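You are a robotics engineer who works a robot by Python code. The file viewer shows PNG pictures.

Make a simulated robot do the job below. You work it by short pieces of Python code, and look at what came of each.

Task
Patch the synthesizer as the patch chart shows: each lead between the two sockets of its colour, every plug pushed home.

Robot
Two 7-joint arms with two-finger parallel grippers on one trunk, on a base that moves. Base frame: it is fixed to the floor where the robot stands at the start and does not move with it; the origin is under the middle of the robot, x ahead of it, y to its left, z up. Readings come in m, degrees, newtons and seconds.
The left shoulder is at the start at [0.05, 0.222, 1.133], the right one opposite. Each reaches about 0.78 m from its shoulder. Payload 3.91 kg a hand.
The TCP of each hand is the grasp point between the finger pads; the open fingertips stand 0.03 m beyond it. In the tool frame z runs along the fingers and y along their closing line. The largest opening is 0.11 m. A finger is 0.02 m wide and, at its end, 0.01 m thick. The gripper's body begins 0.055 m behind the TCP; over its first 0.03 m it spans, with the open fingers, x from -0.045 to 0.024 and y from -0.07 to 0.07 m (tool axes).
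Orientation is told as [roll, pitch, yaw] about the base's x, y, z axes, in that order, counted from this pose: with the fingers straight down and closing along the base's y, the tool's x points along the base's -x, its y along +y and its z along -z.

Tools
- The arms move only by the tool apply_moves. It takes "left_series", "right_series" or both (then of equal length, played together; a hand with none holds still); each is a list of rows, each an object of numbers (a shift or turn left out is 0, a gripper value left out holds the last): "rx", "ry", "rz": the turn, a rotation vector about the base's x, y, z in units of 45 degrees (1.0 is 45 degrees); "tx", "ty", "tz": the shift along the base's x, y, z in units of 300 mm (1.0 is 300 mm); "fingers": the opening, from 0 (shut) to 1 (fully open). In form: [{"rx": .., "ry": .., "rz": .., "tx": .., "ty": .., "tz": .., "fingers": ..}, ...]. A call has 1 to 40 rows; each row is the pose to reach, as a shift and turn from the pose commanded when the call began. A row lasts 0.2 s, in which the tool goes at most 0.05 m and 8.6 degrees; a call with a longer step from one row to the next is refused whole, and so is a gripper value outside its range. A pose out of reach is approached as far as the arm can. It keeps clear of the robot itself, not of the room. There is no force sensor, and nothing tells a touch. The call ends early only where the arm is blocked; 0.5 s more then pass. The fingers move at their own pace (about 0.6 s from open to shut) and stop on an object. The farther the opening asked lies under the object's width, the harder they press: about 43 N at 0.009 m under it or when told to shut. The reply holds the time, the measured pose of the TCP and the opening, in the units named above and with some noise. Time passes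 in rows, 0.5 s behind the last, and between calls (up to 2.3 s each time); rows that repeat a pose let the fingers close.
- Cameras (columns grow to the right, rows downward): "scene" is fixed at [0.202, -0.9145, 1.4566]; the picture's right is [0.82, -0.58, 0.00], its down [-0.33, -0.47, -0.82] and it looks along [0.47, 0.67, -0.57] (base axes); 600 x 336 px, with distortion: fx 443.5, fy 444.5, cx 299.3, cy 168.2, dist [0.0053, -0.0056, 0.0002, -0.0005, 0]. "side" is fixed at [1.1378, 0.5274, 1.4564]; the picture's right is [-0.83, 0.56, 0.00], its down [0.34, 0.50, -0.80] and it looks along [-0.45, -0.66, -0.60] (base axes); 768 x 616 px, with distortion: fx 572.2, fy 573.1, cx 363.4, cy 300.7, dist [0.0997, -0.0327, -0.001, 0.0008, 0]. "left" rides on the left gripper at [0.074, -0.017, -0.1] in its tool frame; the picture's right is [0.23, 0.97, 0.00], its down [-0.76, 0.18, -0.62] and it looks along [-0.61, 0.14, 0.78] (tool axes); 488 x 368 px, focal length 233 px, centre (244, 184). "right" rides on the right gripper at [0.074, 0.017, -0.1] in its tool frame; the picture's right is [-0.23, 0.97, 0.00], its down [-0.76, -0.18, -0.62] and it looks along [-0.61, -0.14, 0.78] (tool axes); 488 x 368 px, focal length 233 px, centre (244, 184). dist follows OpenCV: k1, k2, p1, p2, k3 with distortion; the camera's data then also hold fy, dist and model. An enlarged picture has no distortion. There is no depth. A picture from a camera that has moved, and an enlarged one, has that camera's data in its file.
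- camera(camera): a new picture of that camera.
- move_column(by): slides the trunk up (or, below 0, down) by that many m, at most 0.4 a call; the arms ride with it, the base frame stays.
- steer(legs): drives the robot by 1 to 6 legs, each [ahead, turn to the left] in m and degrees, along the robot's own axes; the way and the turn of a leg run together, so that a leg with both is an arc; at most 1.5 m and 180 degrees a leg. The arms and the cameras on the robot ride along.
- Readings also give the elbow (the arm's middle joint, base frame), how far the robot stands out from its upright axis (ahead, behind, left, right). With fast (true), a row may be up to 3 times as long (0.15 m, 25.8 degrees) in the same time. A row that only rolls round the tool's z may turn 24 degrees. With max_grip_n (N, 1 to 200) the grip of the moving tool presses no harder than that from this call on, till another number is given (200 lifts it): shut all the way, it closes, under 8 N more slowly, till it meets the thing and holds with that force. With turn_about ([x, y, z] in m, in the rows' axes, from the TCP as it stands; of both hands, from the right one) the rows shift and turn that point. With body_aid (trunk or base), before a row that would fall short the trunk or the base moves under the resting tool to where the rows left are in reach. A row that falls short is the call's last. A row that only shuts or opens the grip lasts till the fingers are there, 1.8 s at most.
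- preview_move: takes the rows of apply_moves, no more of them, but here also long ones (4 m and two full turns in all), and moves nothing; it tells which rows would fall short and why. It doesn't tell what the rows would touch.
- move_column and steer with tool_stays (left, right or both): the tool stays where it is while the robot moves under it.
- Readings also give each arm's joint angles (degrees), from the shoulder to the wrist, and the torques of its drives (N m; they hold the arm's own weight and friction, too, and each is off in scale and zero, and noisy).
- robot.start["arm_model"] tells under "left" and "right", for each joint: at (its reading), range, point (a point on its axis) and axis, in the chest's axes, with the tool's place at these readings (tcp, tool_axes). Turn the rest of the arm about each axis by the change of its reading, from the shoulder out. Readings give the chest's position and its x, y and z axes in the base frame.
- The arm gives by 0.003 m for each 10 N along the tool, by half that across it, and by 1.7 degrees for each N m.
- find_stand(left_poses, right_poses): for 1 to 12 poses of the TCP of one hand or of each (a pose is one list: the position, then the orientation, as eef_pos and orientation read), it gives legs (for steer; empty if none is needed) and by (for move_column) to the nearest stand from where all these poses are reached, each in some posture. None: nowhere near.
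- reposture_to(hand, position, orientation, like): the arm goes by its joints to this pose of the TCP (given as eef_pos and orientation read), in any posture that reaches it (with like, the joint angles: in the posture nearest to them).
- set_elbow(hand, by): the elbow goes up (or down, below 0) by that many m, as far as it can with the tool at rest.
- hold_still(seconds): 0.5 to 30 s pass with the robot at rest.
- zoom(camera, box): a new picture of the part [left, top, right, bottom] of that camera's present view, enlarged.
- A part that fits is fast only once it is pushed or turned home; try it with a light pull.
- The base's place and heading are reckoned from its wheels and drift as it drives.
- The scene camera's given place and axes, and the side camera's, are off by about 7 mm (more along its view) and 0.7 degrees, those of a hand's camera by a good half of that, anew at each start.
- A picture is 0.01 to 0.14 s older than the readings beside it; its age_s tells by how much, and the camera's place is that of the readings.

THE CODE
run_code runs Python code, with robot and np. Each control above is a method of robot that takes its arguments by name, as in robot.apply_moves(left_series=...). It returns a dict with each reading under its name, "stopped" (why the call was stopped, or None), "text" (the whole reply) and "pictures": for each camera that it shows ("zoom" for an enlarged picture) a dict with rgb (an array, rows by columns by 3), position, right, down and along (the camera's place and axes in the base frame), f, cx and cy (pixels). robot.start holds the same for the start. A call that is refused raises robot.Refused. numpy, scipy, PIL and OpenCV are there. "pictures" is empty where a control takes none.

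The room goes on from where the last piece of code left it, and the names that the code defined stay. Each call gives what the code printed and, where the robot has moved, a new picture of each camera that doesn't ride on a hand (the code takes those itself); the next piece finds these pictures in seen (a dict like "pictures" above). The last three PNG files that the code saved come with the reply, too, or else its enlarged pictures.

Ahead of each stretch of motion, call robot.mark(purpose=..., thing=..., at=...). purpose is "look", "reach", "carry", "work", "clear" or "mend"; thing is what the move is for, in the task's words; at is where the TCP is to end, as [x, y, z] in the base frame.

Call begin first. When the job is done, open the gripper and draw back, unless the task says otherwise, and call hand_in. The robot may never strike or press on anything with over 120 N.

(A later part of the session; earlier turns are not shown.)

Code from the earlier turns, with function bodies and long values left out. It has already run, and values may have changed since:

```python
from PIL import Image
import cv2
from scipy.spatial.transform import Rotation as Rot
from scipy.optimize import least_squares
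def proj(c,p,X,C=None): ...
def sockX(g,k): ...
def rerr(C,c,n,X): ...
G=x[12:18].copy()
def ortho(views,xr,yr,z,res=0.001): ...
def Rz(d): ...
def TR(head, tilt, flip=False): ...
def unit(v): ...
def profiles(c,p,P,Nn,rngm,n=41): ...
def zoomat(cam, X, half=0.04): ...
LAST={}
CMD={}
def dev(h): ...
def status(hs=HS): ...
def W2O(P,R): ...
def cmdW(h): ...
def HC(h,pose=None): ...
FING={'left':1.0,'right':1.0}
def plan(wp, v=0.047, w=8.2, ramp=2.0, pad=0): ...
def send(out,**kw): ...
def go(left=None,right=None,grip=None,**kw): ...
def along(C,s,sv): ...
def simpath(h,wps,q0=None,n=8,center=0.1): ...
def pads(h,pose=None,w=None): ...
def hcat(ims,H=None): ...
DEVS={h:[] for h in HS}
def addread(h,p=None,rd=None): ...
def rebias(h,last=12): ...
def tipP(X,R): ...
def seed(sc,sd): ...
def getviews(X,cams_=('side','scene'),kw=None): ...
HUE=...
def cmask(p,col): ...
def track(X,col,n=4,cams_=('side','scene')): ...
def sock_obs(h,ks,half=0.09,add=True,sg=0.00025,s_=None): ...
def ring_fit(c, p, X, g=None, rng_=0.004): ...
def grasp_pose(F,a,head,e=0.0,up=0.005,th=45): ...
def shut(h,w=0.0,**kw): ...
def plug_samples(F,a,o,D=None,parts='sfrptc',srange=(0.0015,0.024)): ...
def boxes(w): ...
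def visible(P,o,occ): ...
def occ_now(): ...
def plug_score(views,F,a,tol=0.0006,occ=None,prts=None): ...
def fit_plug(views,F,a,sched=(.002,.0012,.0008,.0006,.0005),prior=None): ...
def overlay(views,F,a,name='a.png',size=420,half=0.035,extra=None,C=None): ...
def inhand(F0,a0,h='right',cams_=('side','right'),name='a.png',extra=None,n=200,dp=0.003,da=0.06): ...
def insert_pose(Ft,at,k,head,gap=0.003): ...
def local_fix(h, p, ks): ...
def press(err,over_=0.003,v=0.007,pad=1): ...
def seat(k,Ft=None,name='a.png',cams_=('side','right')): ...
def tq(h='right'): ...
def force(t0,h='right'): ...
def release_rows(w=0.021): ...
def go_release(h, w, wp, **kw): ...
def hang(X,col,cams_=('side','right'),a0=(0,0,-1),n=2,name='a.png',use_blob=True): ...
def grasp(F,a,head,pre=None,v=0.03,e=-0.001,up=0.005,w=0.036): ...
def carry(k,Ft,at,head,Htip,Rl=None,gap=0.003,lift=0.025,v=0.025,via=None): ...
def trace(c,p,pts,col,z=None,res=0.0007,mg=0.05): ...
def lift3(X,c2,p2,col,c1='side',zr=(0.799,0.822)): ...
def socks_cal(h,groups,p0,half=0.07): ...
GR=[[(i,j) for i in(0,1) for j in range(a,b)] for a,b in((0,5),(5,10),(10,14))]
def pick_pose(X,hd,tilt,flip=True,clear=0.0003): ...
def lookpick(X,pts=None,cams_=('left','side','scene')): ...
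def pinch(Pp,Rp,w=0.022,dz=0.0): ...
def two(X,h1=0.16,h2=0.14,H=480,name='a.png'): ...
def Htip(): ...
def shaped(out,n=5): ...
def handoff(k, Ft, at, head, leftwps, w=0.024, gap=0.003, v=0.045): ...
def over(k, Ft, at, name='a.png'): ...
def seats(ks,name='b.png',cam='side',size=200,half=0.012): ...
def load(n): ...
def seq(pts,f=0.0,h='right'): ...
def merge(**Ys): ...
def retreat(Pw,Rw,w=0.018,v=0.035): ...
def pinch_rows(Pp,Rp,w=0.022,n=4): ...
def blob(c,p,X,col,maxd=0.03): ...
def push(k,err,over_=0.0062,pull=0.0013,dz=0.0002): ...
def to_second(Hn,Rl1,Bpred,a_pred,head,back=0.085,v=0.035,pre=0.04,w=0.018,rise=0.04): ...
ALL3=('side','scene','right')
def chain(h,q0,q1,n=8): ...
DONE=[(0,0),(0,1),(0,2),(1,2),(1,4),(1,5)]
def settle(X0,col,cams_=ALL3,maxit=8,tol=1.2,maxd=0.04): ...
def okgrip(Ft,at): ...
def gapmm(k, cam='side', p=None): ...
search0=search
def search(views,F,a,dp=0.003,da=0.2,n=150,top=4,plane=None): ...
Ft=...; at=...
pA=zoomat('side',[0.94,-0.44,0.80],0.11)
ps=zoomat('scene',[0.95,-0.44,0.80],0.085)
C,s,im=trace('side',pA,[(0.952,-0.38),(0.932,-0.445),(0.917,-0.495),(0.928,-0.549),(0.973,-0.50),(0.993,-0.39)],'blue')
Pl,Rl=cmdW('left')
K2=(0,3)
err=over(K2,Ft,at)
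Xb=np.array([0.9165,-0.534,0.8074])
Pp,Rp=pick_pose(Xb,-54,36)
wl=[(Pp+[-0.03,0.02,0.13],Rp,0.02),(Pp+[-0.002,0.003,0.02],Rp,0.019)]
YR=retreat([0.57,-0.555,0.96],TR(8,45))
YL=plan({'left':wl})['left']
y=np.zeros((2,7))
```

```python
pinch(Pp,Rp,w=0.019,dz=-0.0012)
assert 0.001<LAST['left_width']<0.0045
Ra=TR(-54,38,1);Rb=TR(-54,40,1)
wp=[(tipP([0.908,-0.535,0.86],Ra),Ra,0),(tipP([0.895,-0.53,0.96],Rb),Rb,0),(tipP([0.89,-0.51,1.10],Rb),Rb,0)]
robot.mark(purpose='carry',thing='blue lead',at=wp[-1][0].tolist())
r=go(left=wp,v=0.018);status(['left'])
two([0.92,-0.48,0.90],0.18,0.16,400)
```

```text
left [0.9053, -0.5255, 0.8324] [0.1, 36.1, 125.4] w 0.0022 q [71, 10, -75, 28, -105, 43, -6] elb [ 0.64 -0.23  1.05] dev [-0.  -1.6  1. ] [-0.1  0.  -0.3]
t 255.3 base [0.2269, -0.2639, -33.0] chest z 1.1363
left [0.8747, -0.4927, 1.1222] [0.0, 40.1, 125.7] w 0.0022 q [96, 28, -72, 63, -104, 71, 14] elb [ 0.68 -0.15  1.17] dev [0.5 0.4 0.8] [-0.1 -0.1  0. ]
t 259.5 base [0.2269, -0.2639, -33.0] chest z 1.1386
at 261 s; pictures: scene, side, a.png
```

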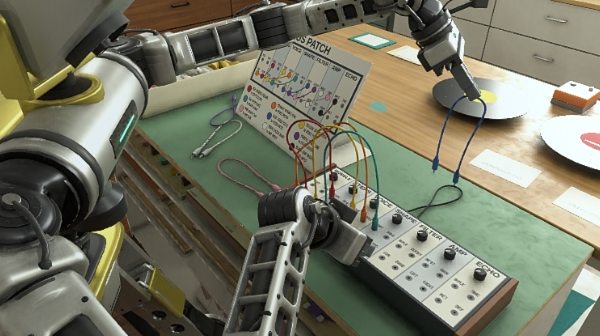

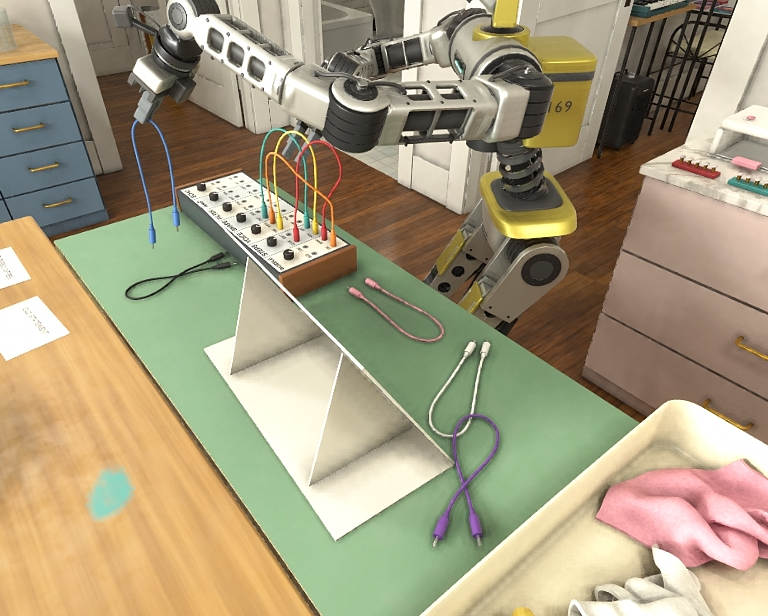

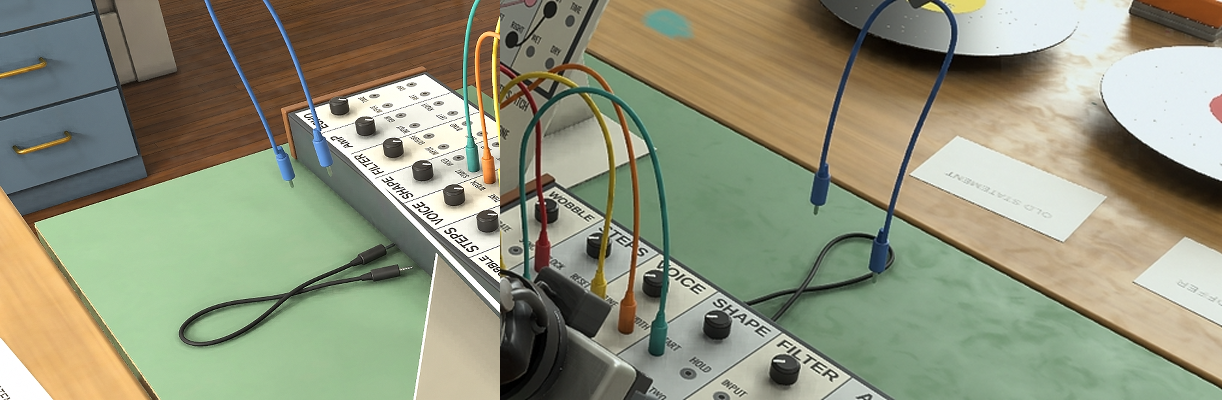

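```python
XA=seed((456,177),(152,236));XB_=seed((435,163),(176,218))
_,XA=settle(XA,'blue',('side','scene'),maxit=3);_,XB_=settle(XB_,'blue',('side','scene'),maxit=3)
print('A',(XA-Htip()).round(3),'B',(XB_-Htip()).round(3))
Ra=TR(-60,38,1);Rc_=TR(-76,36,1);Q=Rz(-22);Aoff=Q@(XA-Htip());Boff=Q@(XB_-Htip());print(Aoff.round(3),Boff.round(3))
wpL=[(tipP([0.83,-0.56,1.15],Ra),Ra,0),(tipP([0.70,-0.58,1.155],Rc_),Rc_,0),(tipP([0.638,-0.54,1.145],Rc_),Rc_,0)]
simpath('left',[(a_,b_) for a_,b_,c_ in wpL],center=0.03)
robot.mark(purpose='carry',thing='blue lead',at=wpL[-1][0].tolist())
send(shaped(plan({'left':wpL},v=0.03,ramp=3),4));status()
XA,Xm=settle(Htip()+Aoff,'blue')
FA,aA=hang(XA,'blue',ALL3,use_blob=False)
```

```text
rounds 3 ['side', 'scene'] sd [0.0, 13.1] last [ 0.9076 -0.5129  0.878 ] miss 3.3 mean [ 0.9168 -0.4997  0.8916] miss 4.5
rounds 3 ['side', 'scene'] sd [15.4, 3.6] last [ 0.8908 -0.4623  0.9093] miss 12.5 mean [ 0.8762 -0.4627  0.9194] miss 4.3
A [ 0.027  0.01  -0.208] B [-0.014  0.047 -0.181]
[ 0.029 -0.    -0.208] [ 0.005  0.049 -0.181]
   [ 0.821 -0.545  1.172] [103, 19, -75, 58, -98, 76, 13] margin 39 err 0.0 elbow [ 0.67 -0.19  1.21]
   [ 0.696 -0.564  1.178] [105, 20, -75, 77, -90, 78, 17] margin 37 err 0.0 elbow [ 0.67 -0.19  1.22]
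   [ 0.634 -0.524  1.168] [108, 27, -77, 98, -89, 77, 31] margin 37 err 0.0 elbow [ 0.67 -0.15  1.23]
left [0.6286, -0.5207, 1.1687] [0.3, 36.0, 104.0] w 0.0019 q [101, 25, -68, 97, -95, 84, 31] elb [ 0.68 -0.16  1.2 ] dev [ 0.  -0.5  1.1] [-0.1  0.2  0.2]
right [0.5638, -0.5498, 0.9578] [0.1, -44.9, 7.6] w 0.036 q [63, 44, -70, 126, 47, -65, 40] elb [ 0.21 -0.75  1.04] dev [0.1 0.8 0.3] [0.1 0.1 0. ]
t 274.4 base [0.2269, -0.2639, -33.0] chest z 1.1386
rounds 6 ['side', 'scene', 'right'] sd [0.8, 3.9, 0.9] last [ 0.6478 -0.5451  0.9276] miss 2.3 mean [ 0.645  -0.5459  0.926 ] miss 2.4
plug [ 0.6477 -0.546   0.9152] tilt x 4.2 y -2.0 score 20.3
at 281 s; pictures: scene, side, a.png
```

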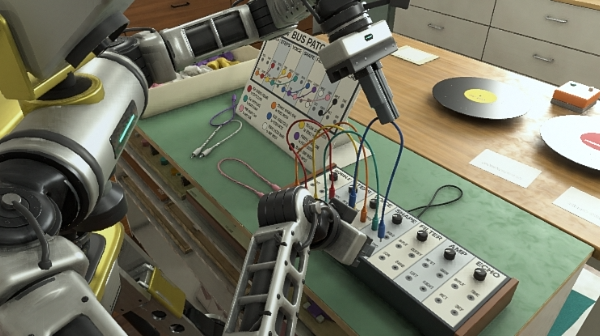

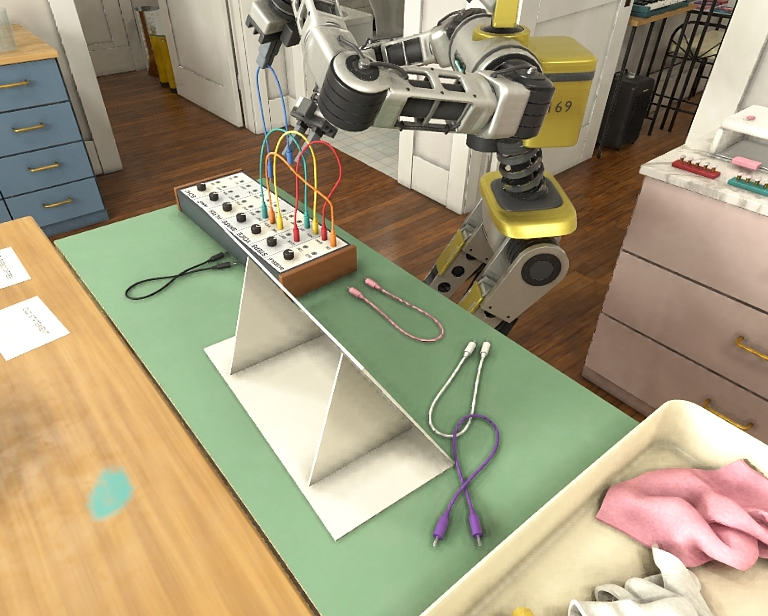

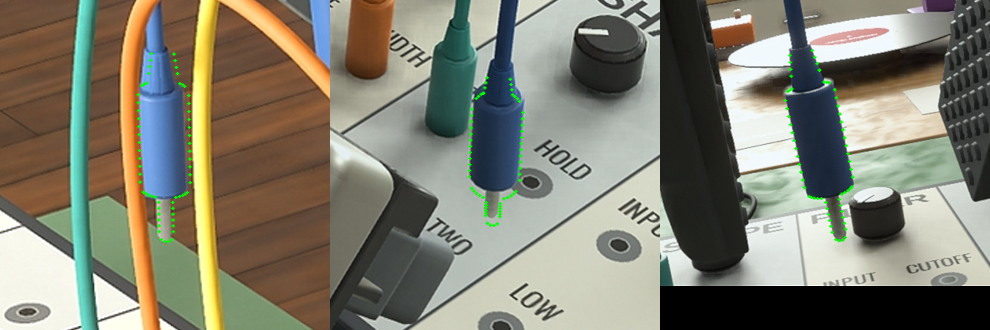

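```python
def handfix(h='right',groups=None,apply=True):
    # true pose of the hand from the free sockets in its camera; shifts the stand's transform
    o,Rc=HC(h);obs=[]
    for ks in groups or GR[1:]:
        ks=[k for k in ks if k not in DONE]
        p,got=sock_obs(h,ks,0.07);obs+=got
    def rs_(x):
        Q=Rot.from_rotvec(x[3:]).as_matrix();return np.concatenate([rerr({0:(o+x[:3],Q@Rc)},0,n,sockX(G,k))/0.0003 for k,n in obs]+[x[:3]/0.003,x[3:]/0.003])
    sol=least_squares(rs_,np.zeros(6),x_scale=1e-3,loss='soft_l1');x=sol.x;P,R=cmdW(h);t=x[:3]+np.cross(x[3:],P-o)
    print('sockets',len(obs),'hand shift mm',(t*1000).round(1),'turn deg',np.degrees(x[3:]).round(2),'rms',np.sqrt((sol.fun**2).mean()).round(2))
    if apply and len(obs)>=5: CMD[h]=list(W2O(P+t,Rot.from_rotvec(x[3:]).as_matrix()@R));DEVS[h]=[]
    return t
DONE=[(0,0),(0,1),(0,2),(0,3),(1,2),(1,4),(1,5),(1,6)]
handfix()
FA,aA=hang(FA-0.0125*aA,'blue',ALL3,a0=aA,use_blob=False)
XB_,_=settle(Htip()+[-0.005,0.055,-0.18],'blue');Boff=XB_-Htip();print(Boff.round(3))
print('gaps',[gapmm(k) for k in DONE])
```

```text
sockets 16 hand shift mm [0.8 1.4 1.1] turn deg [0.1  0.01 0.02] rms 0.36
plug [ 0.6489 -0.5445  0.9162] tilt x 2.8 y -2.0 score 23.1
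rounds 2 ['side', 'scene', 'right'] sd [0.0, 0.0, 0.0] last [ 0.6248 -0.4906  0.9719] miss 2.9 mean [ 0.6248 -0.4906  0.972 ] miss 2.9
[-0.013  0.049 -0.173]
gaps [0.2, 0.4, 0.3, 1.2, 0.3, 0.3, 0.4, 0.4]
at 281 s; pictures: a.png
```

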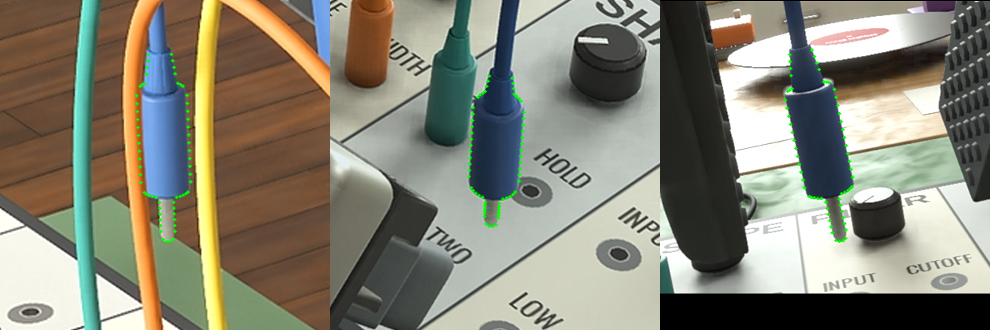

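```python
seats([(0,2),(0,3),(1,6)])
Fm=FA+[-0.002,0,0];am=unit(aA+[-0.01,0,0])
robot.mark(purpose='reach',thing='first plug of the blue lead',at=grasp_pose(Fm,am,14)[0].tolist())
grasp(Fm,am,14,pre=0.03,v=0.028,w=0.034)
F,a,Ft,at,V=inhand(Fm,am);print(okgrip(Ft,at))
```

```text
right [0.6284, -0.5454, 0.9494] [-3.7, -46.6, 16.5] w 0.0103 q [65, 35, -72, 112, 49, -59, 28] elb [ 0.26 -0.74  1.04] dev [ 1.3 -2.6  0.6] [-0.1  0.   0.2]
t 283.0 base [0.2269, -0.2639, -33.0] chest z 1.1386
plug [ 0.6415 -0.5465  0.9123] tilt x 3.5 y -1.7 score 19.1 in tool [20.8 -0.5 31.3] ay 0.000 pitch 43.7
finger above face 8.6 mm, axis ahead -7.1 mm
True
at 283 s; pictures: scene, side, b.png, a.png
```

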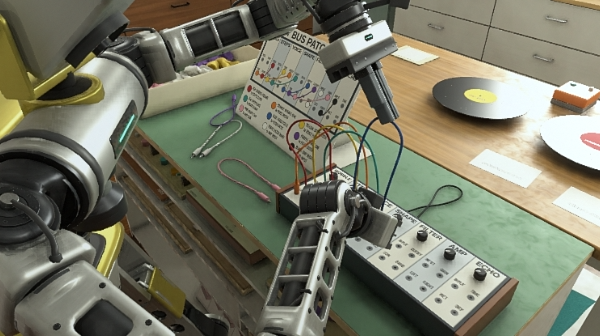

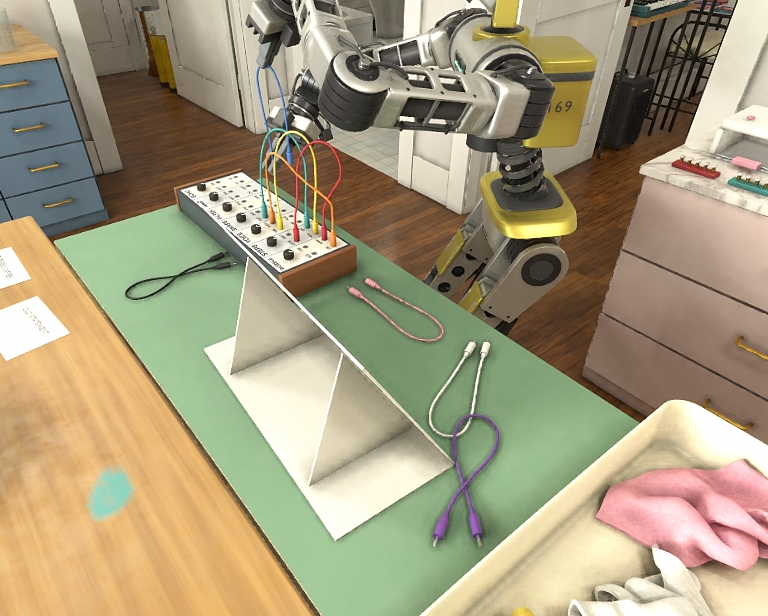

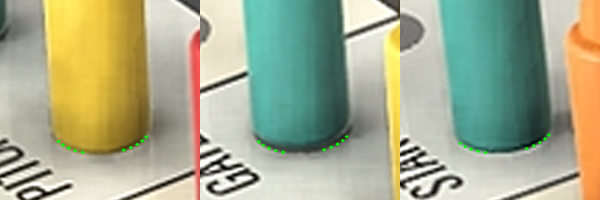

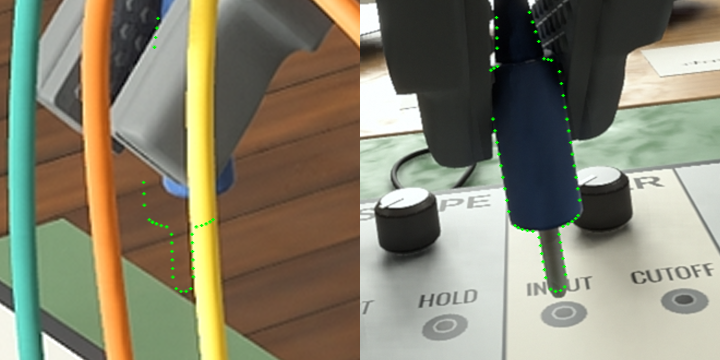

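```python
def other_mask(p,col):
    if ('om',col) not in p:
        hsv=cv2.cvtColor(np.asarray(p['rgb'],np.uint8),cv2.COLOR_RGB2HSV).astype(int);m=np.zeros(hsv.shape[:2],bool)
        for c in PLACED:
            if c!=col and c in HUE: m|=cmask(p,c)&(hsv[...,2]>95)
        m=cv2.morphologyEx(m.astype(np.uint8),cv2.MORPH_OPEN,np.ones((5,5)))
        p[('om',col)]=cv2.dilate(m,np.ones((9,9)))>0
    return p[('om',col)]
PLACED=['orange','red','yellow','teal'];COL='blue'
profiles0=profiles
def profiles(c,p,P,Nn,rngm,n=41):
    ts,g=profiles0(c,p,P,Nn,rngm,n)
    if isinstance(c,str) and c=='side':
        m=other_mask(p,COL);uv=proj(c,p,P[:,None,:]+ts[None,:,None]*Nn[:,None,:]).astype(int)
        bad=m[np.clip(uv[...,1],0,m.shape[0]-1),np.clip(uv[...,0],0,m.shape[1]-1)];g=np.where(bad,6.0,g)
    return ts,g
P,R=cmdW('right');res_=[]
for dx in(-0.012,-0.008,-0.004,0,0.004):
    F0=F+dx*unit(F-HC('right')[0]);F1,a1,sc=search0(V[1:],F0,a,dp=0.0007,da=0.04,n=40,top=2,plane=(P,R[:,1]));res_.append((sc,F1,a1));print(round(sc,1),((F1-P)@R*1000).round(1),(a1@R).round(3))
sc,F1,a1=max(res_,key=lambda t:t[0])
F,a,Ft,at,V=inhand(F1,a1,dp=0.002,da=0.04);print(okgrip(Ft,at))
```

```text
24.0 [22.5  0.1 26.4] [0.719 0.    0.695]
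24.0 [22.5  0.1 26.4] [0.719 0.    0.695]
24.0 [22.5  0.1 26.5] [0.721 0.    0.693]
23.8 [22.1 -0.1 28.1] [0.724 0.    0.69 ]
23.9 [22.1 -0.1 28. ] [0.718 0.    0.696]
plug [ 0.638  -0.5469  0.9136] tilt x -0.3 y -2.6 score 19.9 in tool [22.2 -0.1 27.9] ay 0.001 pitch 47.6
finger above face 7.8 mm, axis ahead -10.0 mm
False
at 283 s; pictures: a.png
```

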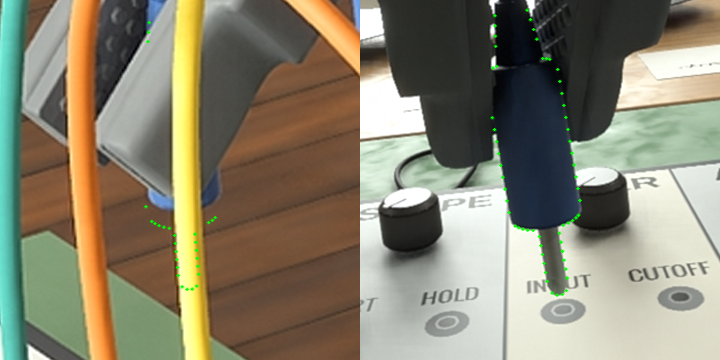

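```python
handfix()
F,a,Ft,at,V=inhand(cmdW('right')[0]+cmdW('right')[1]@np.array([.0225,0,.0264]),cmdW('right')[1]@unit([.72,0,.695]),dp=0.001,da=0.03,extra=pads('right'));print(okgrip(Ft,at))
```

```text
sockets 14 hand shift mm [ 0.4 -1.2  1.6] turn deg [-0.14 -0.05  0.1 ] rms 0.38
plug [ 0.637  -0.5483  0.9162] tilt x 1.2 y -2.4 score 21.6 in tool [22.4  0.1 26.3] ay 0.000 pitch 46.2
finger above face 6.6 mm, axis ahead -11.5 mm
False
at 283 s; pictures: a.png
```

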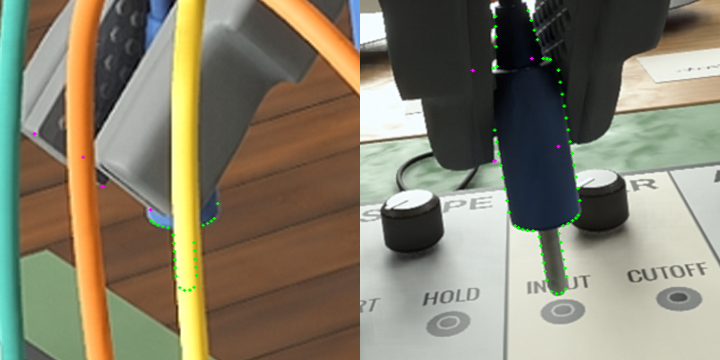

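```python
K1=(1,8);Pi,Ri=insert_pose(Ft,at,K1,12);Pl,Rl=cmdW('left')
robot.mark(purpose='carry',thing='blue plug to FILTER INPUT',at=Pi.tolist())
carry(K1,Ft,at,12,[0.624,-0.517,1.056],gap=0.004,lift=0.012,v=0.02,via=(Pi+[-0.03,0,0.026],tipP([0.626,-0.525,1.11],Rl)))
err=over(K1,Ft,at)
```

```text
left [0.6147, -0.4958, 1.0775] [0.3, 36.0, 103.9] w 0.0019 q [91, 32, -72, 112, -104, 78, 38] elb [ 0.69 -0.13  1.15] dev [-0.   1.4 -1.1] [-0.1  0.2  0.1]
right [0.6931, -0.5417, 0.9119] [0.1, -46.0, 11.4] w 0.0103 q [64, 24, -73, 93, 49, -54, 24] elb [ 0.3  -0.7   1.01] dev [-0.9  0.1 -0.8] [ 0.   0.2 -0.2]
t 285.3 base [0.2269, -0.2639, -33.0] chest z 1.1387
hand shift [-1.89 -0.03  0.41] tip - socket mm [-1.89 -0.03  4.41] sockets [(1, 7), (1, 8), (1, 9)] score 22.9 res 1.3
at 285 s; pictures: scene, side, a.png
```

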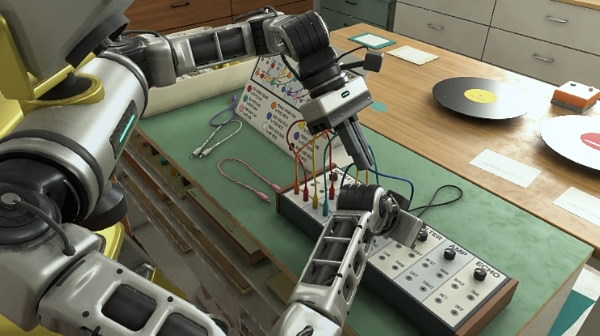

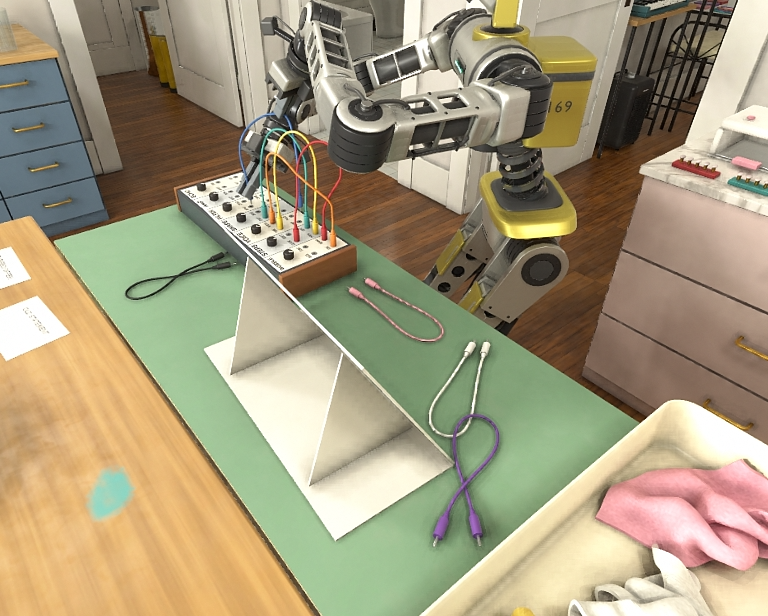

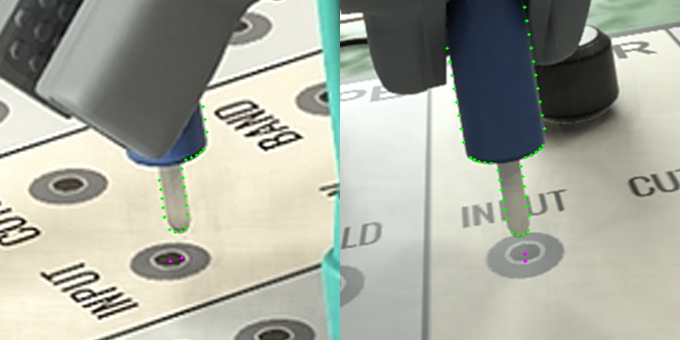

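```python
def push(k,err,over_=0.0062,pull=0.0008,dz=0.0,name='b.png'):
    t0=tq();P,R=cmdW('right');fw=unit(R[:,2]*[1,1,0]);c=np.array([-err[0],-err[1],0]);gap=err[2]+dz;home=P+c+[0,0,-(gap+0.014)]
    deep=home+[0,0,-over_]+0.001*fw
    pts=([P+c] if np.linalg.norm(c)>0.0007 else [])+[P+c+[0,0,-0.3*gap],P+c+[0,0,-gap-0.001],home+[0,0,0.007],home+[0,0,0.001],(home+deep)/2,deep,deep,deep]
    send({'right':seq(pts)});d=dev('right')[0];print('pressed dev',d,'force',force(t0),'gap',gapmm(k))
    S=sockX(G,k);a=overlay([('side',zoomat('side',S+[0,0,0.008]),dict(parts='f'))],S,np.array([0,0,-1.]),None,size=220,half=0.018,C=S+[0,0,0.008])
    if d[2]>10: Image.fromarray(a).save(name);print('NOT IN');return None
    send({'right':seq([home-[0,0,0.001],home+[0,0,pull]])});print('pulled dev',dev('right')[0],'force',force(t0),'w',LAST['right_width'],'gap',gapmm(k))
    V=getviews(S+[0,0,0.008],('side','right'));V=[(c_,p,dict(parts='f')) for c_,p,_ in V]
    b=overlay(V,S,np.array([0,0,-1.]),None,size=220,half=0.018,C=S+[0,0,0.008]);Image.fromarray(np.hstack([a,b])).save(name);return home
def go_release(h,w,wp,ease=0.0012,**kw):
    # ease the pull off, open a little, then flow on along the waypoints
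    f0=FING[h];FING[h]=w/0.11;out=plan(wp,**kw)
    for k in out:
        y=np.zeros((2,7));y[:,6]=FING[k]
        if k==h: y[0,6]=f0;y[:,2]=-ease
        out[k]=np.r_[y,out[k]]
    assert len(out[h])<=40
    return send(out)
def retreat(Pw,Rw,w=0.018,v=0.035,ease=0.0012):
    P,R=cmdW('right');fw=unit(R[:,2]*[1,1,0]);FING['right']=w/0.11
    Y=plan({'right':[(P-0.028*fw+[0,0,0.008],R,w),(P-0.06*fw+[0,0,0.035],R,0.026),(np.array(Pw),Rw,0.036)]},v=v)['right']
    y=np.zeros((3,7));y[1:,6]=w/0.11;y[:,2]=-ease;return np.r_[y,Y]
robot.mark(purpose='work',thing='blue plug in FILTER INPUT',at=(cmdW('right')[0]-[0,0,0.018]).tolist())
home=push(K1,err)
```

```text
pressed dev [-1.8  0.2  6.4] force [  2.8   1.1 -10.9] gap -0.5
pulled dev [-0.6  0.5 -0.5] force [ 1.4  1.7 -1.3] w 0.0103 gap -0.5
at 288 s; pictures: scene, side, b.png
```

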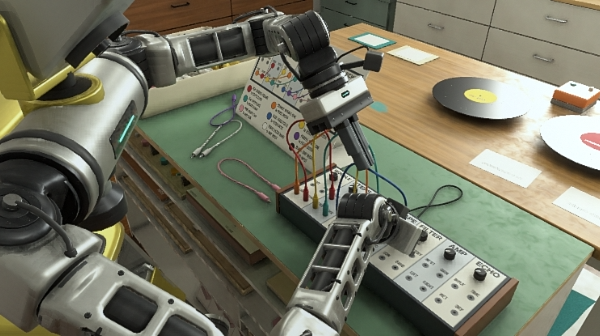

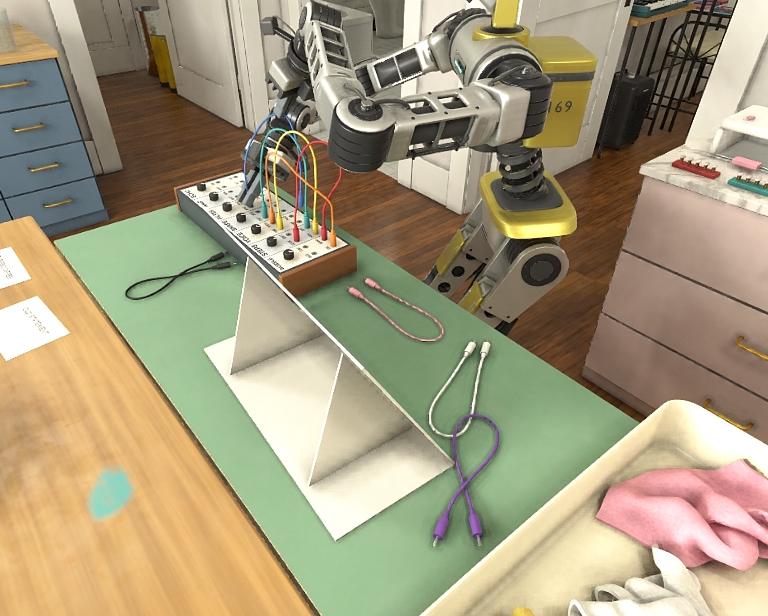

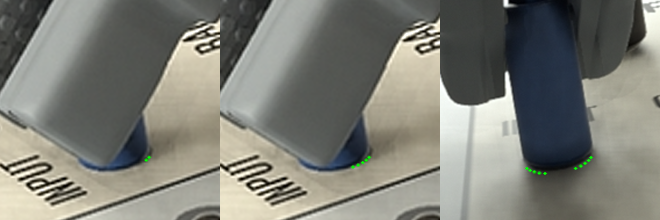

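```python
S=sockX(G,K1);V=getviews(S+[0,0,0.002],('side','right'));V=[(c_,p,dict(parts='f')) for c_,p,_ in V]
im=overlay(V,S,np.array([0,0,-1.]),None,size=360,half=0.01,C=S+[0,0,0.001]);Image.fromarray((255*(im/255.)**0.6).astype(np.uint8)).save('a.png')
```

```text
at 288 s; pictures: a.png
```

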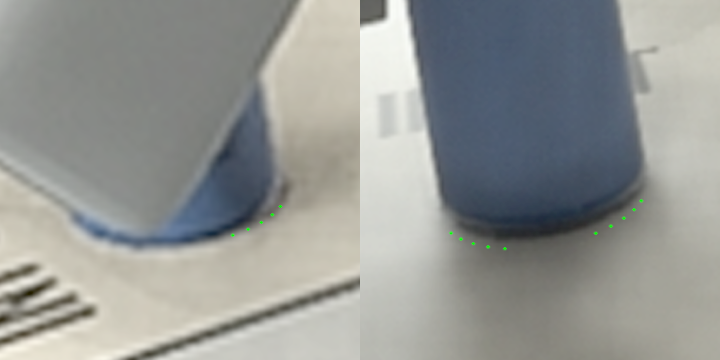

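```python
t0=tq();P,R=cmdW('right');fw=unit(R[:,2]*[1,1,0])
send({'right':seq([P+[0,0,0.0009]-0.0005*fw])});print(dev('right')[0],force(t0))
V=getviews(S+[0,0,0.002],('side','right'));V=[(c_,p,dict(parts='f')) for c_,p,_ in V]
im=overlay(V,S,np.array([0,0,-1.]),None,size=240,half=0.01,C=S+[0,0,0.001]);Image.fromarray((255*(im/255.)**0.6).astype(np.uint8)).save('a.png')
```

```text
[-0.2  0.5 -1.4] [-3.1 -1.5  5.6]
at 289 s; pictures: scene, side, a.png
```

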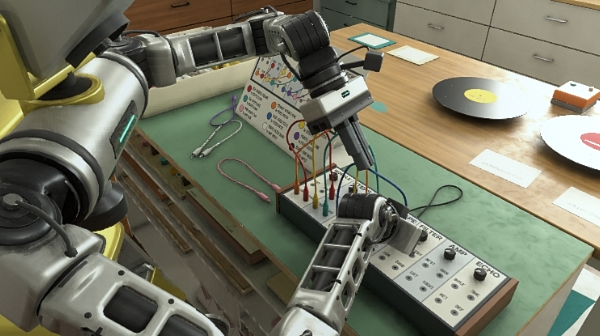

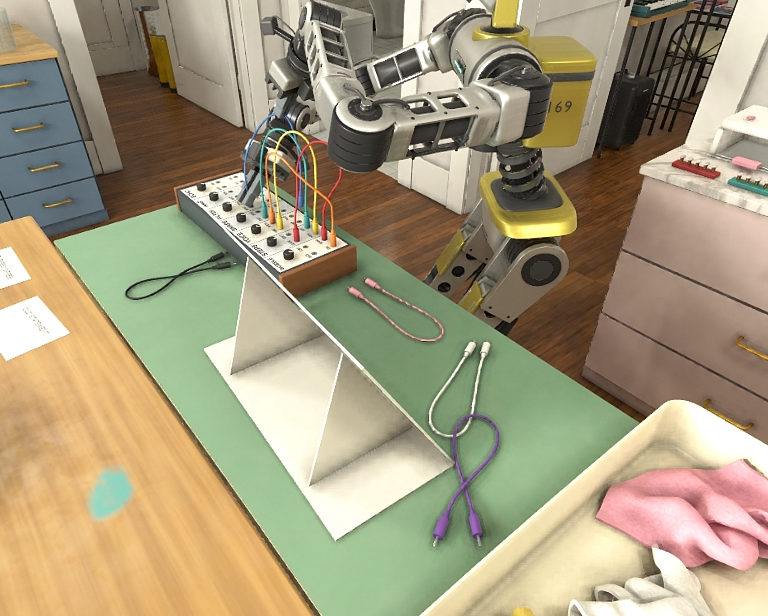

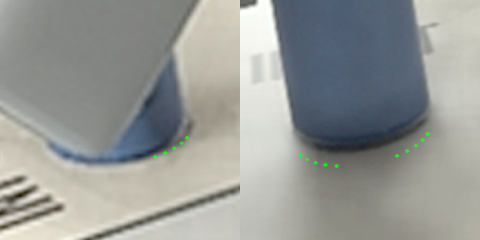

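```python
Hn=Htip();Bp=Hn+Boff;print(Bp)
to_second(Hn,None,Bp,[-0.02,0.05,-1],12,back=0.13,rise=0.02)
print('gap',gapmm(K1));seats([K1,(0,3)])
handfix()
XB_,Xm=settle(Bp,'blue');Fb,ab=hang(XB_,'blue',ALL3,a0=[-0.02,0.05,-1],use_blob=False)
```

```text
[ 0.61075971 -0.46762901  0.88292056]
left [0.6139, -0.4968, 1.0796] [0.4, 35.9, 104.0] w 0.0019 q [91, 32, -72, 112, -104, 78, 38] elb [ 0.69 -0.13  1.15] dev [-0.8  0.4  1. ] [0.  0.3 0.1]
right [0.5529, -0.4765, 0.9028] [4.1, -44.4, 8.9] w 0.0353 q [54, 36, -75, 127, 34, -66, 45] elb [ 0.23 -0.72  0.99] dev [ 0.1 -0.8 -1.2] [-0.1 -0.   0.1]
t 292.3 base [0.2269, -0.2639, -33.0] chest z 1.1367
gap 0.3
sockets 11 hand shift mm [ 0.5 -0.6 -1.2] turn deg [-0.11  0.01  0.02] rms 0.25
rounds 4 ['side', 'scene', 'right'] sd [0.1, 0.0, 0.4] last [ 0.6231 -0.4606  0.8859] miss 2.1 mean [ 0.623  -0.4606  0.8859] miss 2.1
plug [ 0.6241 -0.4613  0.8744] tilt x 3.7 y -3.5 score 21.6
at 292 s; pictures: scene, side, b.png, a.png
```

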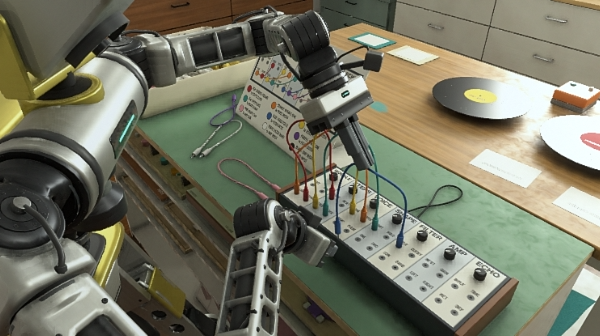

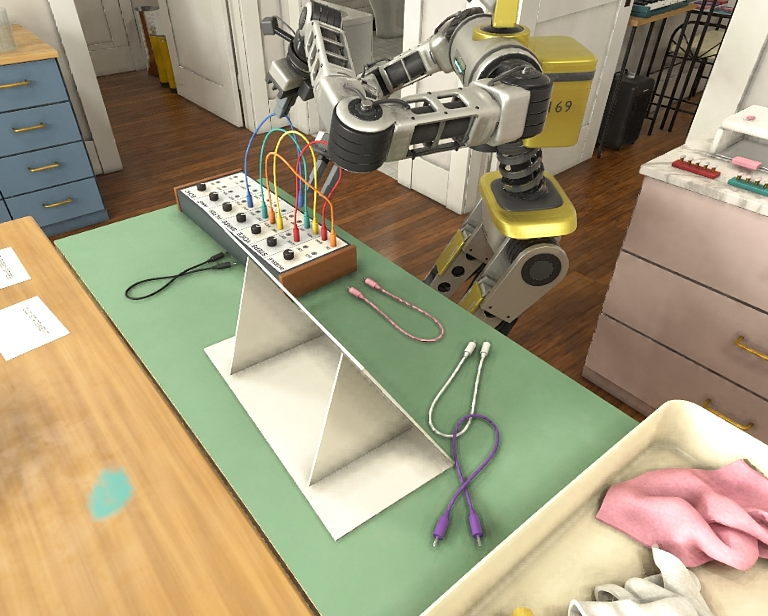

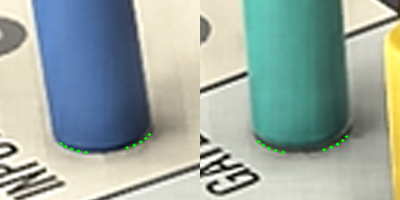

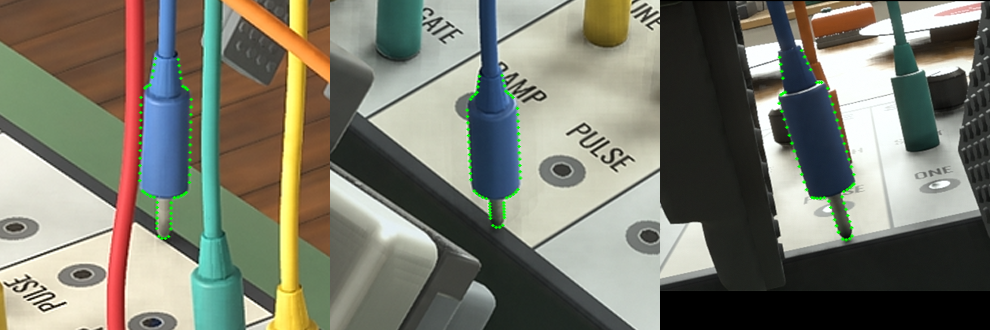

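```python
grasp(Fb,ab,12,pre=0.028,v=0.025)
F,a,Ft,at,V=inhand(Fb,ab);print(okgrip(Ft,at))
pC=zoomat('side',[0.72,0.16,0.80],0.135);psC=zoomat('scene',[0.68,0.15,0.80],0.085)
o=ortho([('side',pC)],(0.52,0.92),(0.0,0.34),0.803,res=0.0008)
Image.fromarray(hcat([o,psC['rgb']],500)[:,:1100]).save('c.png')
```

```text
right [0.6027, -0.4579, 0.9079] [-5.9, -47.8, 15.7] w 0.0101 q [56, 26, -77, 119, 26, -68, 44] elb [ 0.28 -0.69  0.99] dev [-1.1  0.2  1.3] [ 0.2 -0.  -0.1]
t 294.1 base [0.2269, -0.2639, -33.0] chest z 1.1367
plug [ 0.6237 -0.461   0.8739] tilt x 3.0 y -3.6 score 20.1 in tool [14.4  0.4 32.9] ay 0.001 pitch 45.7
finger above face 5.4 mm, axis ahead -1.2 mm
True
at 294 s; pictures: scene, side, a.png, c.png
```

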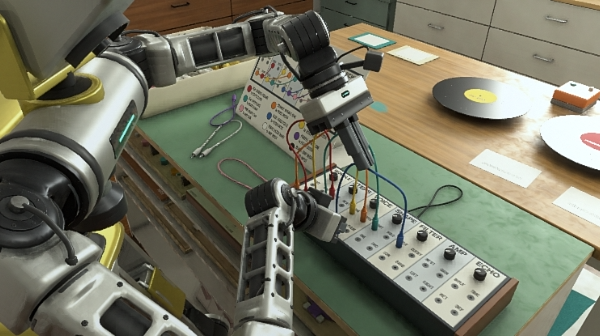

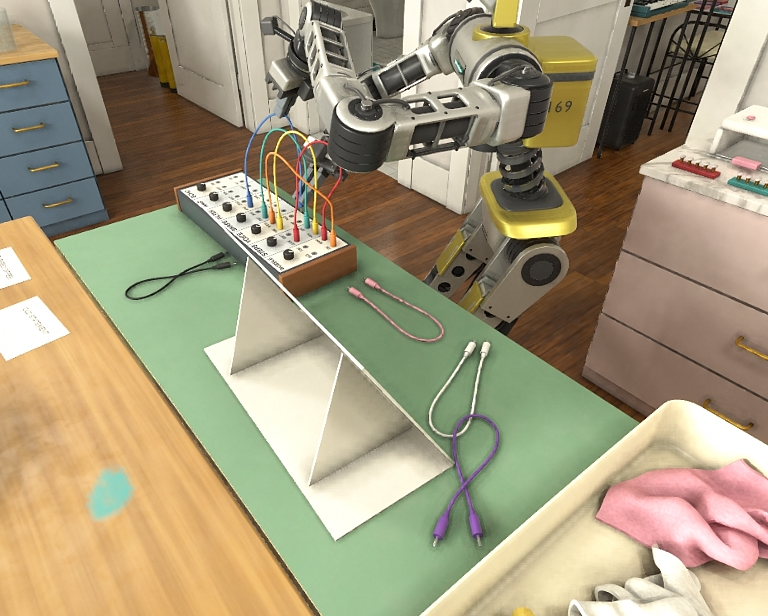

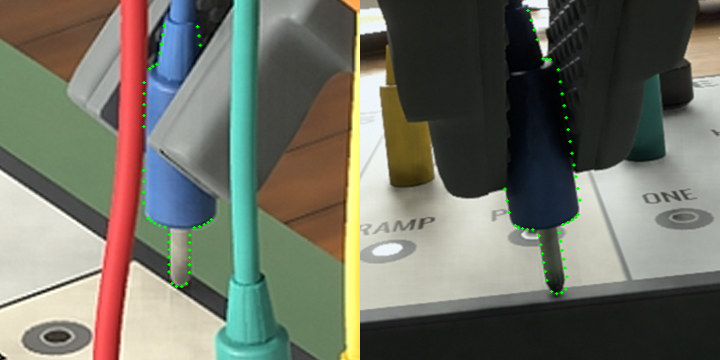

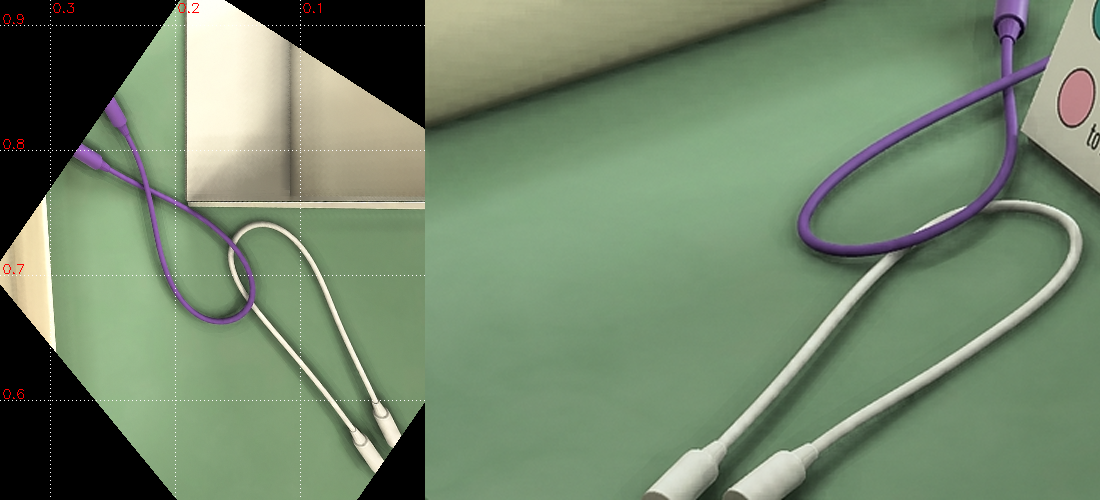

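```python
C,s,im=trace('side',pC,[(0.813,0.24),(0.74,0.215),(0.69,0.2),(0.663,0.165),(0.70,0.14),(0.745,0.182),(0.784,0.258)],'purple');print(s[-1])
for sv in(.11,.12,.13,.14):
    X,hd=along(C,s,sv);Y=lift3(X,'scene',psC,'purple');print(sv,X.round(4),round(hd),None if Y is None else Y.round(4))
Xp,hdp=along(C,s,0.125);Xp=lift3(Xp,'scene',psC,'purple');Pp,Rp=pick_pose(Xp,hdp+6,0);Pl,Rl=cmdW('left')
wl=[(Pl+[0.0,0.025,0.06],Rl,0.024),([0.66,-0.25,1.15],TR(-85,22,1),0.024),([0.68,0.05,1.04],TR(-120,5,1),0.022),(Pp+[0,-0.01,0.10],Rp,0.022),(Pp+[0,0,0.02],Rp,0.022)]
q=simpath('left',[(a_,b_) for a_,b_,c_ in wl]+[(Pp,Rp)],center=0.1)
def H_(X,hd,t): R=TR(hd,t,1);return (tipP(X,R),R,0)
back=[H_([0.69,0.2,0.95],-140,0),H_([0.68,0.19,1.08],-100,12),H_([0.67,-0.02,1.11],-65,32),H_([0.62,-0.2,1.14],-65,36),H_([0.585,-0.36,1.16],-68,34),H_([0.585,-0.5,1.165],-70,30),H_([0.625,-0.56,1.165],-70,30)]
for cc in(0.03,0.1): print(cc);simpath('left',[(a_,b_) for a_,b_,c_ in back],q0=q,center=cc)
Image.fromarray(np.zeros((8,8,3),np.uint8)).save('a.png')
```

```text
0.3765358121380797
0.11 [0.7072 0.2084 0.8027] -162 [0.7084 0.2094 0.8046]
0.12 [0.6978 0.205  0.8027] -157 [0.6984 0.2055 0.8036]
0.13 [0.6889 0.2005 0.8027] -149 [0.6892 0.2007 0.8032]
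0.14 [0.6806 0.1948 0.8027] -141 [0.6806 0.1948 0.8027]
   [ 0.62  -0.476  1.139] [106, 36, -77, 112, -91, 76, 37] margin 31 err 0.0 elbow [ 0.68 -0.1   1.21]
   [ 0.66 -0.25  1.15] [114, 72, -75, 120, -64, 96, 2] margin 19 err 0.0 elbow [0.62 0.07 1.18]
   [0.68 0.05 1.04] [82, 119, -67, 113, -75, 103, -90] margin 6 err 0.0 elbow [0.43 0.19 1.16]
   [0.694 0.193 0.931] [67, 124, -86, 94, -78, 74, -146] margin 17 err 0.0 elbow [0.41 0.19 1.2 ]
   [0.694 0.203 0.851] [65, 118, -100, 89, -76, 59, -148] margin 23 err 0.0 elbow [0.44 0.18 1.19]
   [0.694 0.203 0.831] [62, 116, -102, 88, -74, 54, -149] margin 23 err 0.0 elbow [0.46 0.18 1.19]
0.03
   [0.69  0.2   0.978] [58, 128, -77, 94, -71, 77, -142] margin 19 err 0.0 elbow [0.41 0.18 1.23]
   [0.681 0.196 1.107] [48, 131, -58, 78, -53, 98, -111] margin 16 err 0.0 elbow [0.41 0.16 1.27]
   [ 0.664 -0.007  1.134] [58, 143, -51, 117, -35, 72, -51] margin 4 err 0.0 elbow [0.34 0.16 1.27]
   [ 0.613 -0.185  1.163] [49, 132, -16, 137, -38, 59, -9] margin 5 err 0.0 elbow [0.4  0.16 1.28]
   [ 0.579 -0.345  1.183] [5, 144, 33, 130, -37, 45, 17] margin 3 err 0.0 elbow [0.48 0.04 1.38]
   [ 0.58  -0.487  1.189] [-43, 147, 78, 105, -66, 67, 40] margin 0 err 0.0527 elbow [ 0.62 -0.08  1.32]
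   [ 0.62  -0.547  1.189] [-56, 147, 87, 90, -75, 74, 36] margin 0 err 0.1236 elbow [ 0.65 -0.1   1.28]
0.1
   [0.69  0.2   0.978] [59, 128, -77, 94, -72, 77, -141] margin 19 err 0.0 elbow [0.41 0.18 1.23]
   [0.681 0.196 1.107] [47, 132, -58, 78, -51, 97, -112] margin 15 err 0.0 elbow [0.41 0.16 1.27]
   [ 0.664 -0.007  1.134] [66, 138, -51, 117, -42, 77, -45] margin 8 err 0.0 elbow [0.35 0.17 1.23]
   [ 0.613 -0.185  1.163] [57, 115, -15, 137, -50, 71, 6] margin 7 err 0.0 elbow [0.46 0.17 1.22]
   [ 0.579 -0.345  1.183] [-4, 135, 45, 130, -49, 52, 28] margin 6 err 0.0 elbow [0.52 0.05 1.36]
   [ 0.58  -0.487  1.189] [-43, 147, 79, 105, -66, 67, 41] margin 0 err 0.0525 elbow [ 0.62 -0.08  1.32]
   [ 0.62  -0.547  1.189] [-54, 147, 84, 90, -73, 71, 35] margin 0 err 0.1236 elbow [ 0.65 -0.1   1.29]
at 294 s; pictures: a.png
```

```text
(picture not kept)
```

```python
def handoff(k,Ft,at,head,leftwps,w=0.024,gap=0.004,v=0.045):
    Pi,Ri=insert_pose(Ft,at,k,head,gap);P0,R0_=cmdW('right');FING['left']=w/0.11
    dz=P0[2]-Pi[2]
    mid=Pi+[0,0,min(0.03,0.5*dz)] if dz>0.02 else (P0+Pi)/2*[1,1,0]+[0,0,max(P0[2],Pi[2])+0.01]
    YL=plan({'left':leftwps},v=v,ramp=2.5)['left'];YR=plan({'right':[(mid,Ri,None),(Pi,Ri,None)]},v=0.02 if dz>0.02 else 0.012,ramp=2.5)['right']
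    y=np.zeros((1,7));y[0,6]=FING['left']
    send(merge(left=np.r_[y,YL],right=np.r_[np.zeros((3,7)),YR]));status()
K2=(0,5)
robot.mark(purpose='carry',thing='blue plug to VOICE PULSE',at=insert_pose(Ft,at,K2,10)[0].tolist())
handoff(K2,Ft,at,10,wl)
err=over(K2,Ft,at)
```

```text
left [0.6928, 0.2076, 0.8502] [0.2, -0.1, 32.5] w 0.023 q [81, 119, -106, 89, -85, 66, -146] elb [0.43 0.19 1.15] dev [ 0.3  1.  -0.8] [ 0.2  0.  -0. ]
right [0.6306, -0.4558, 0.9114] [-0.2, -45.6, 9.7] w 0.0101 q [58, 21, -75, 112, 32, -68, 44] elb [ 0.3  -0.68  0.99] dev [-1.7 -0.3 -0.3] [-0.2  0.1 -0.1]
t 299.6 base [0.2269, -0.2639, -33.0] chest z 1.1371
hand shift [ 0.2   0.25 -0.2 ] tip - socket mm [0.2  0.25 3.8 ] sockets [(0, 4), (0, 5), (0, 6)] score 20.8 res 1.2
at 300 s; pictures: scene, side, a.png
```

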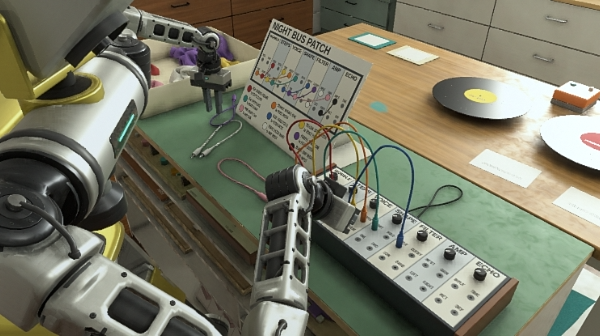

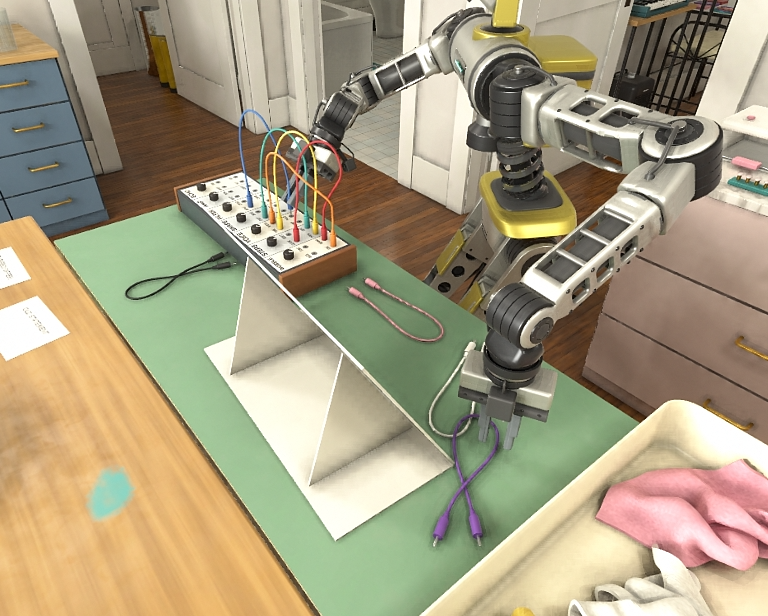

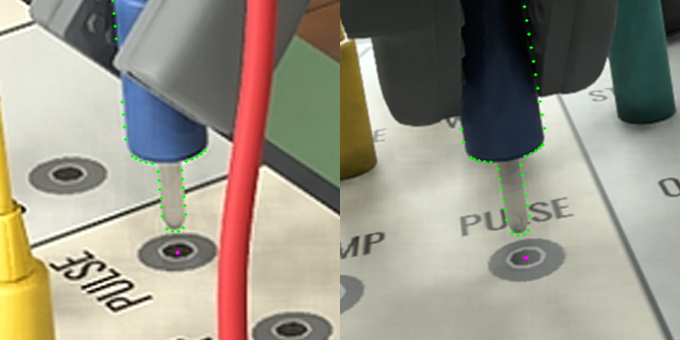

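```python
robot.mark(purpose='work',thing='blue plug in VOICE PULSE',at=(cmdW('right')[0]-[0,0,0.018]).tolist())
home=push(K2,err,pull=0.001)
if home is not None and gapmm(K2)<0.7:
    P,R=cmdW('right');fw=unit(R[:,2]*[1,1,0]);d=sockX(G,(0,3))-sockX(G,K2);Pg=home+d+[0,0,0.001]
    robot.mark(purpose='mend',thing='teal plug in STEPS GATE',at=Pg.tolist())
    r=go_release('right',0.018,{'right':[(home-0.028*fw+[0,0,0.006],R,0.018),(home+d/2-0.04*fw+[0,0,0.008],R,0.018),(Pg-0.03*fw+[0,0,0.004],R,0.018),(Pg,R,0.018)]},v=0.018);status(['right'])
    seat((0,3));print('gap blue',gapmm(K2))
```

```text
pressed dev [-2.5 -0.3  5.6] force [ 4.3  2.6 -8.9] gap 0.3
pulled dev [-1.2 -0.3 -1.5] force [0.7 1.3 1.3] w 0.01 gap 0.3
right [0.6269, -0.3947, 0.8957] [0.6, -45.8, 9.0] w 0.0177 q [54, 12, -78, 110, 24, -72, 49] elb [ 0.33 -0.65  0.97] dev [-1.3  0.3  0.8] [ 0.4 -0.  -0.2]
t 305.0 base [0.2269, -0.2639, -33.0] chest z 1.1375
gap blue 0.4
at 305 s; pictures: scene, side, b.png, a.png
```

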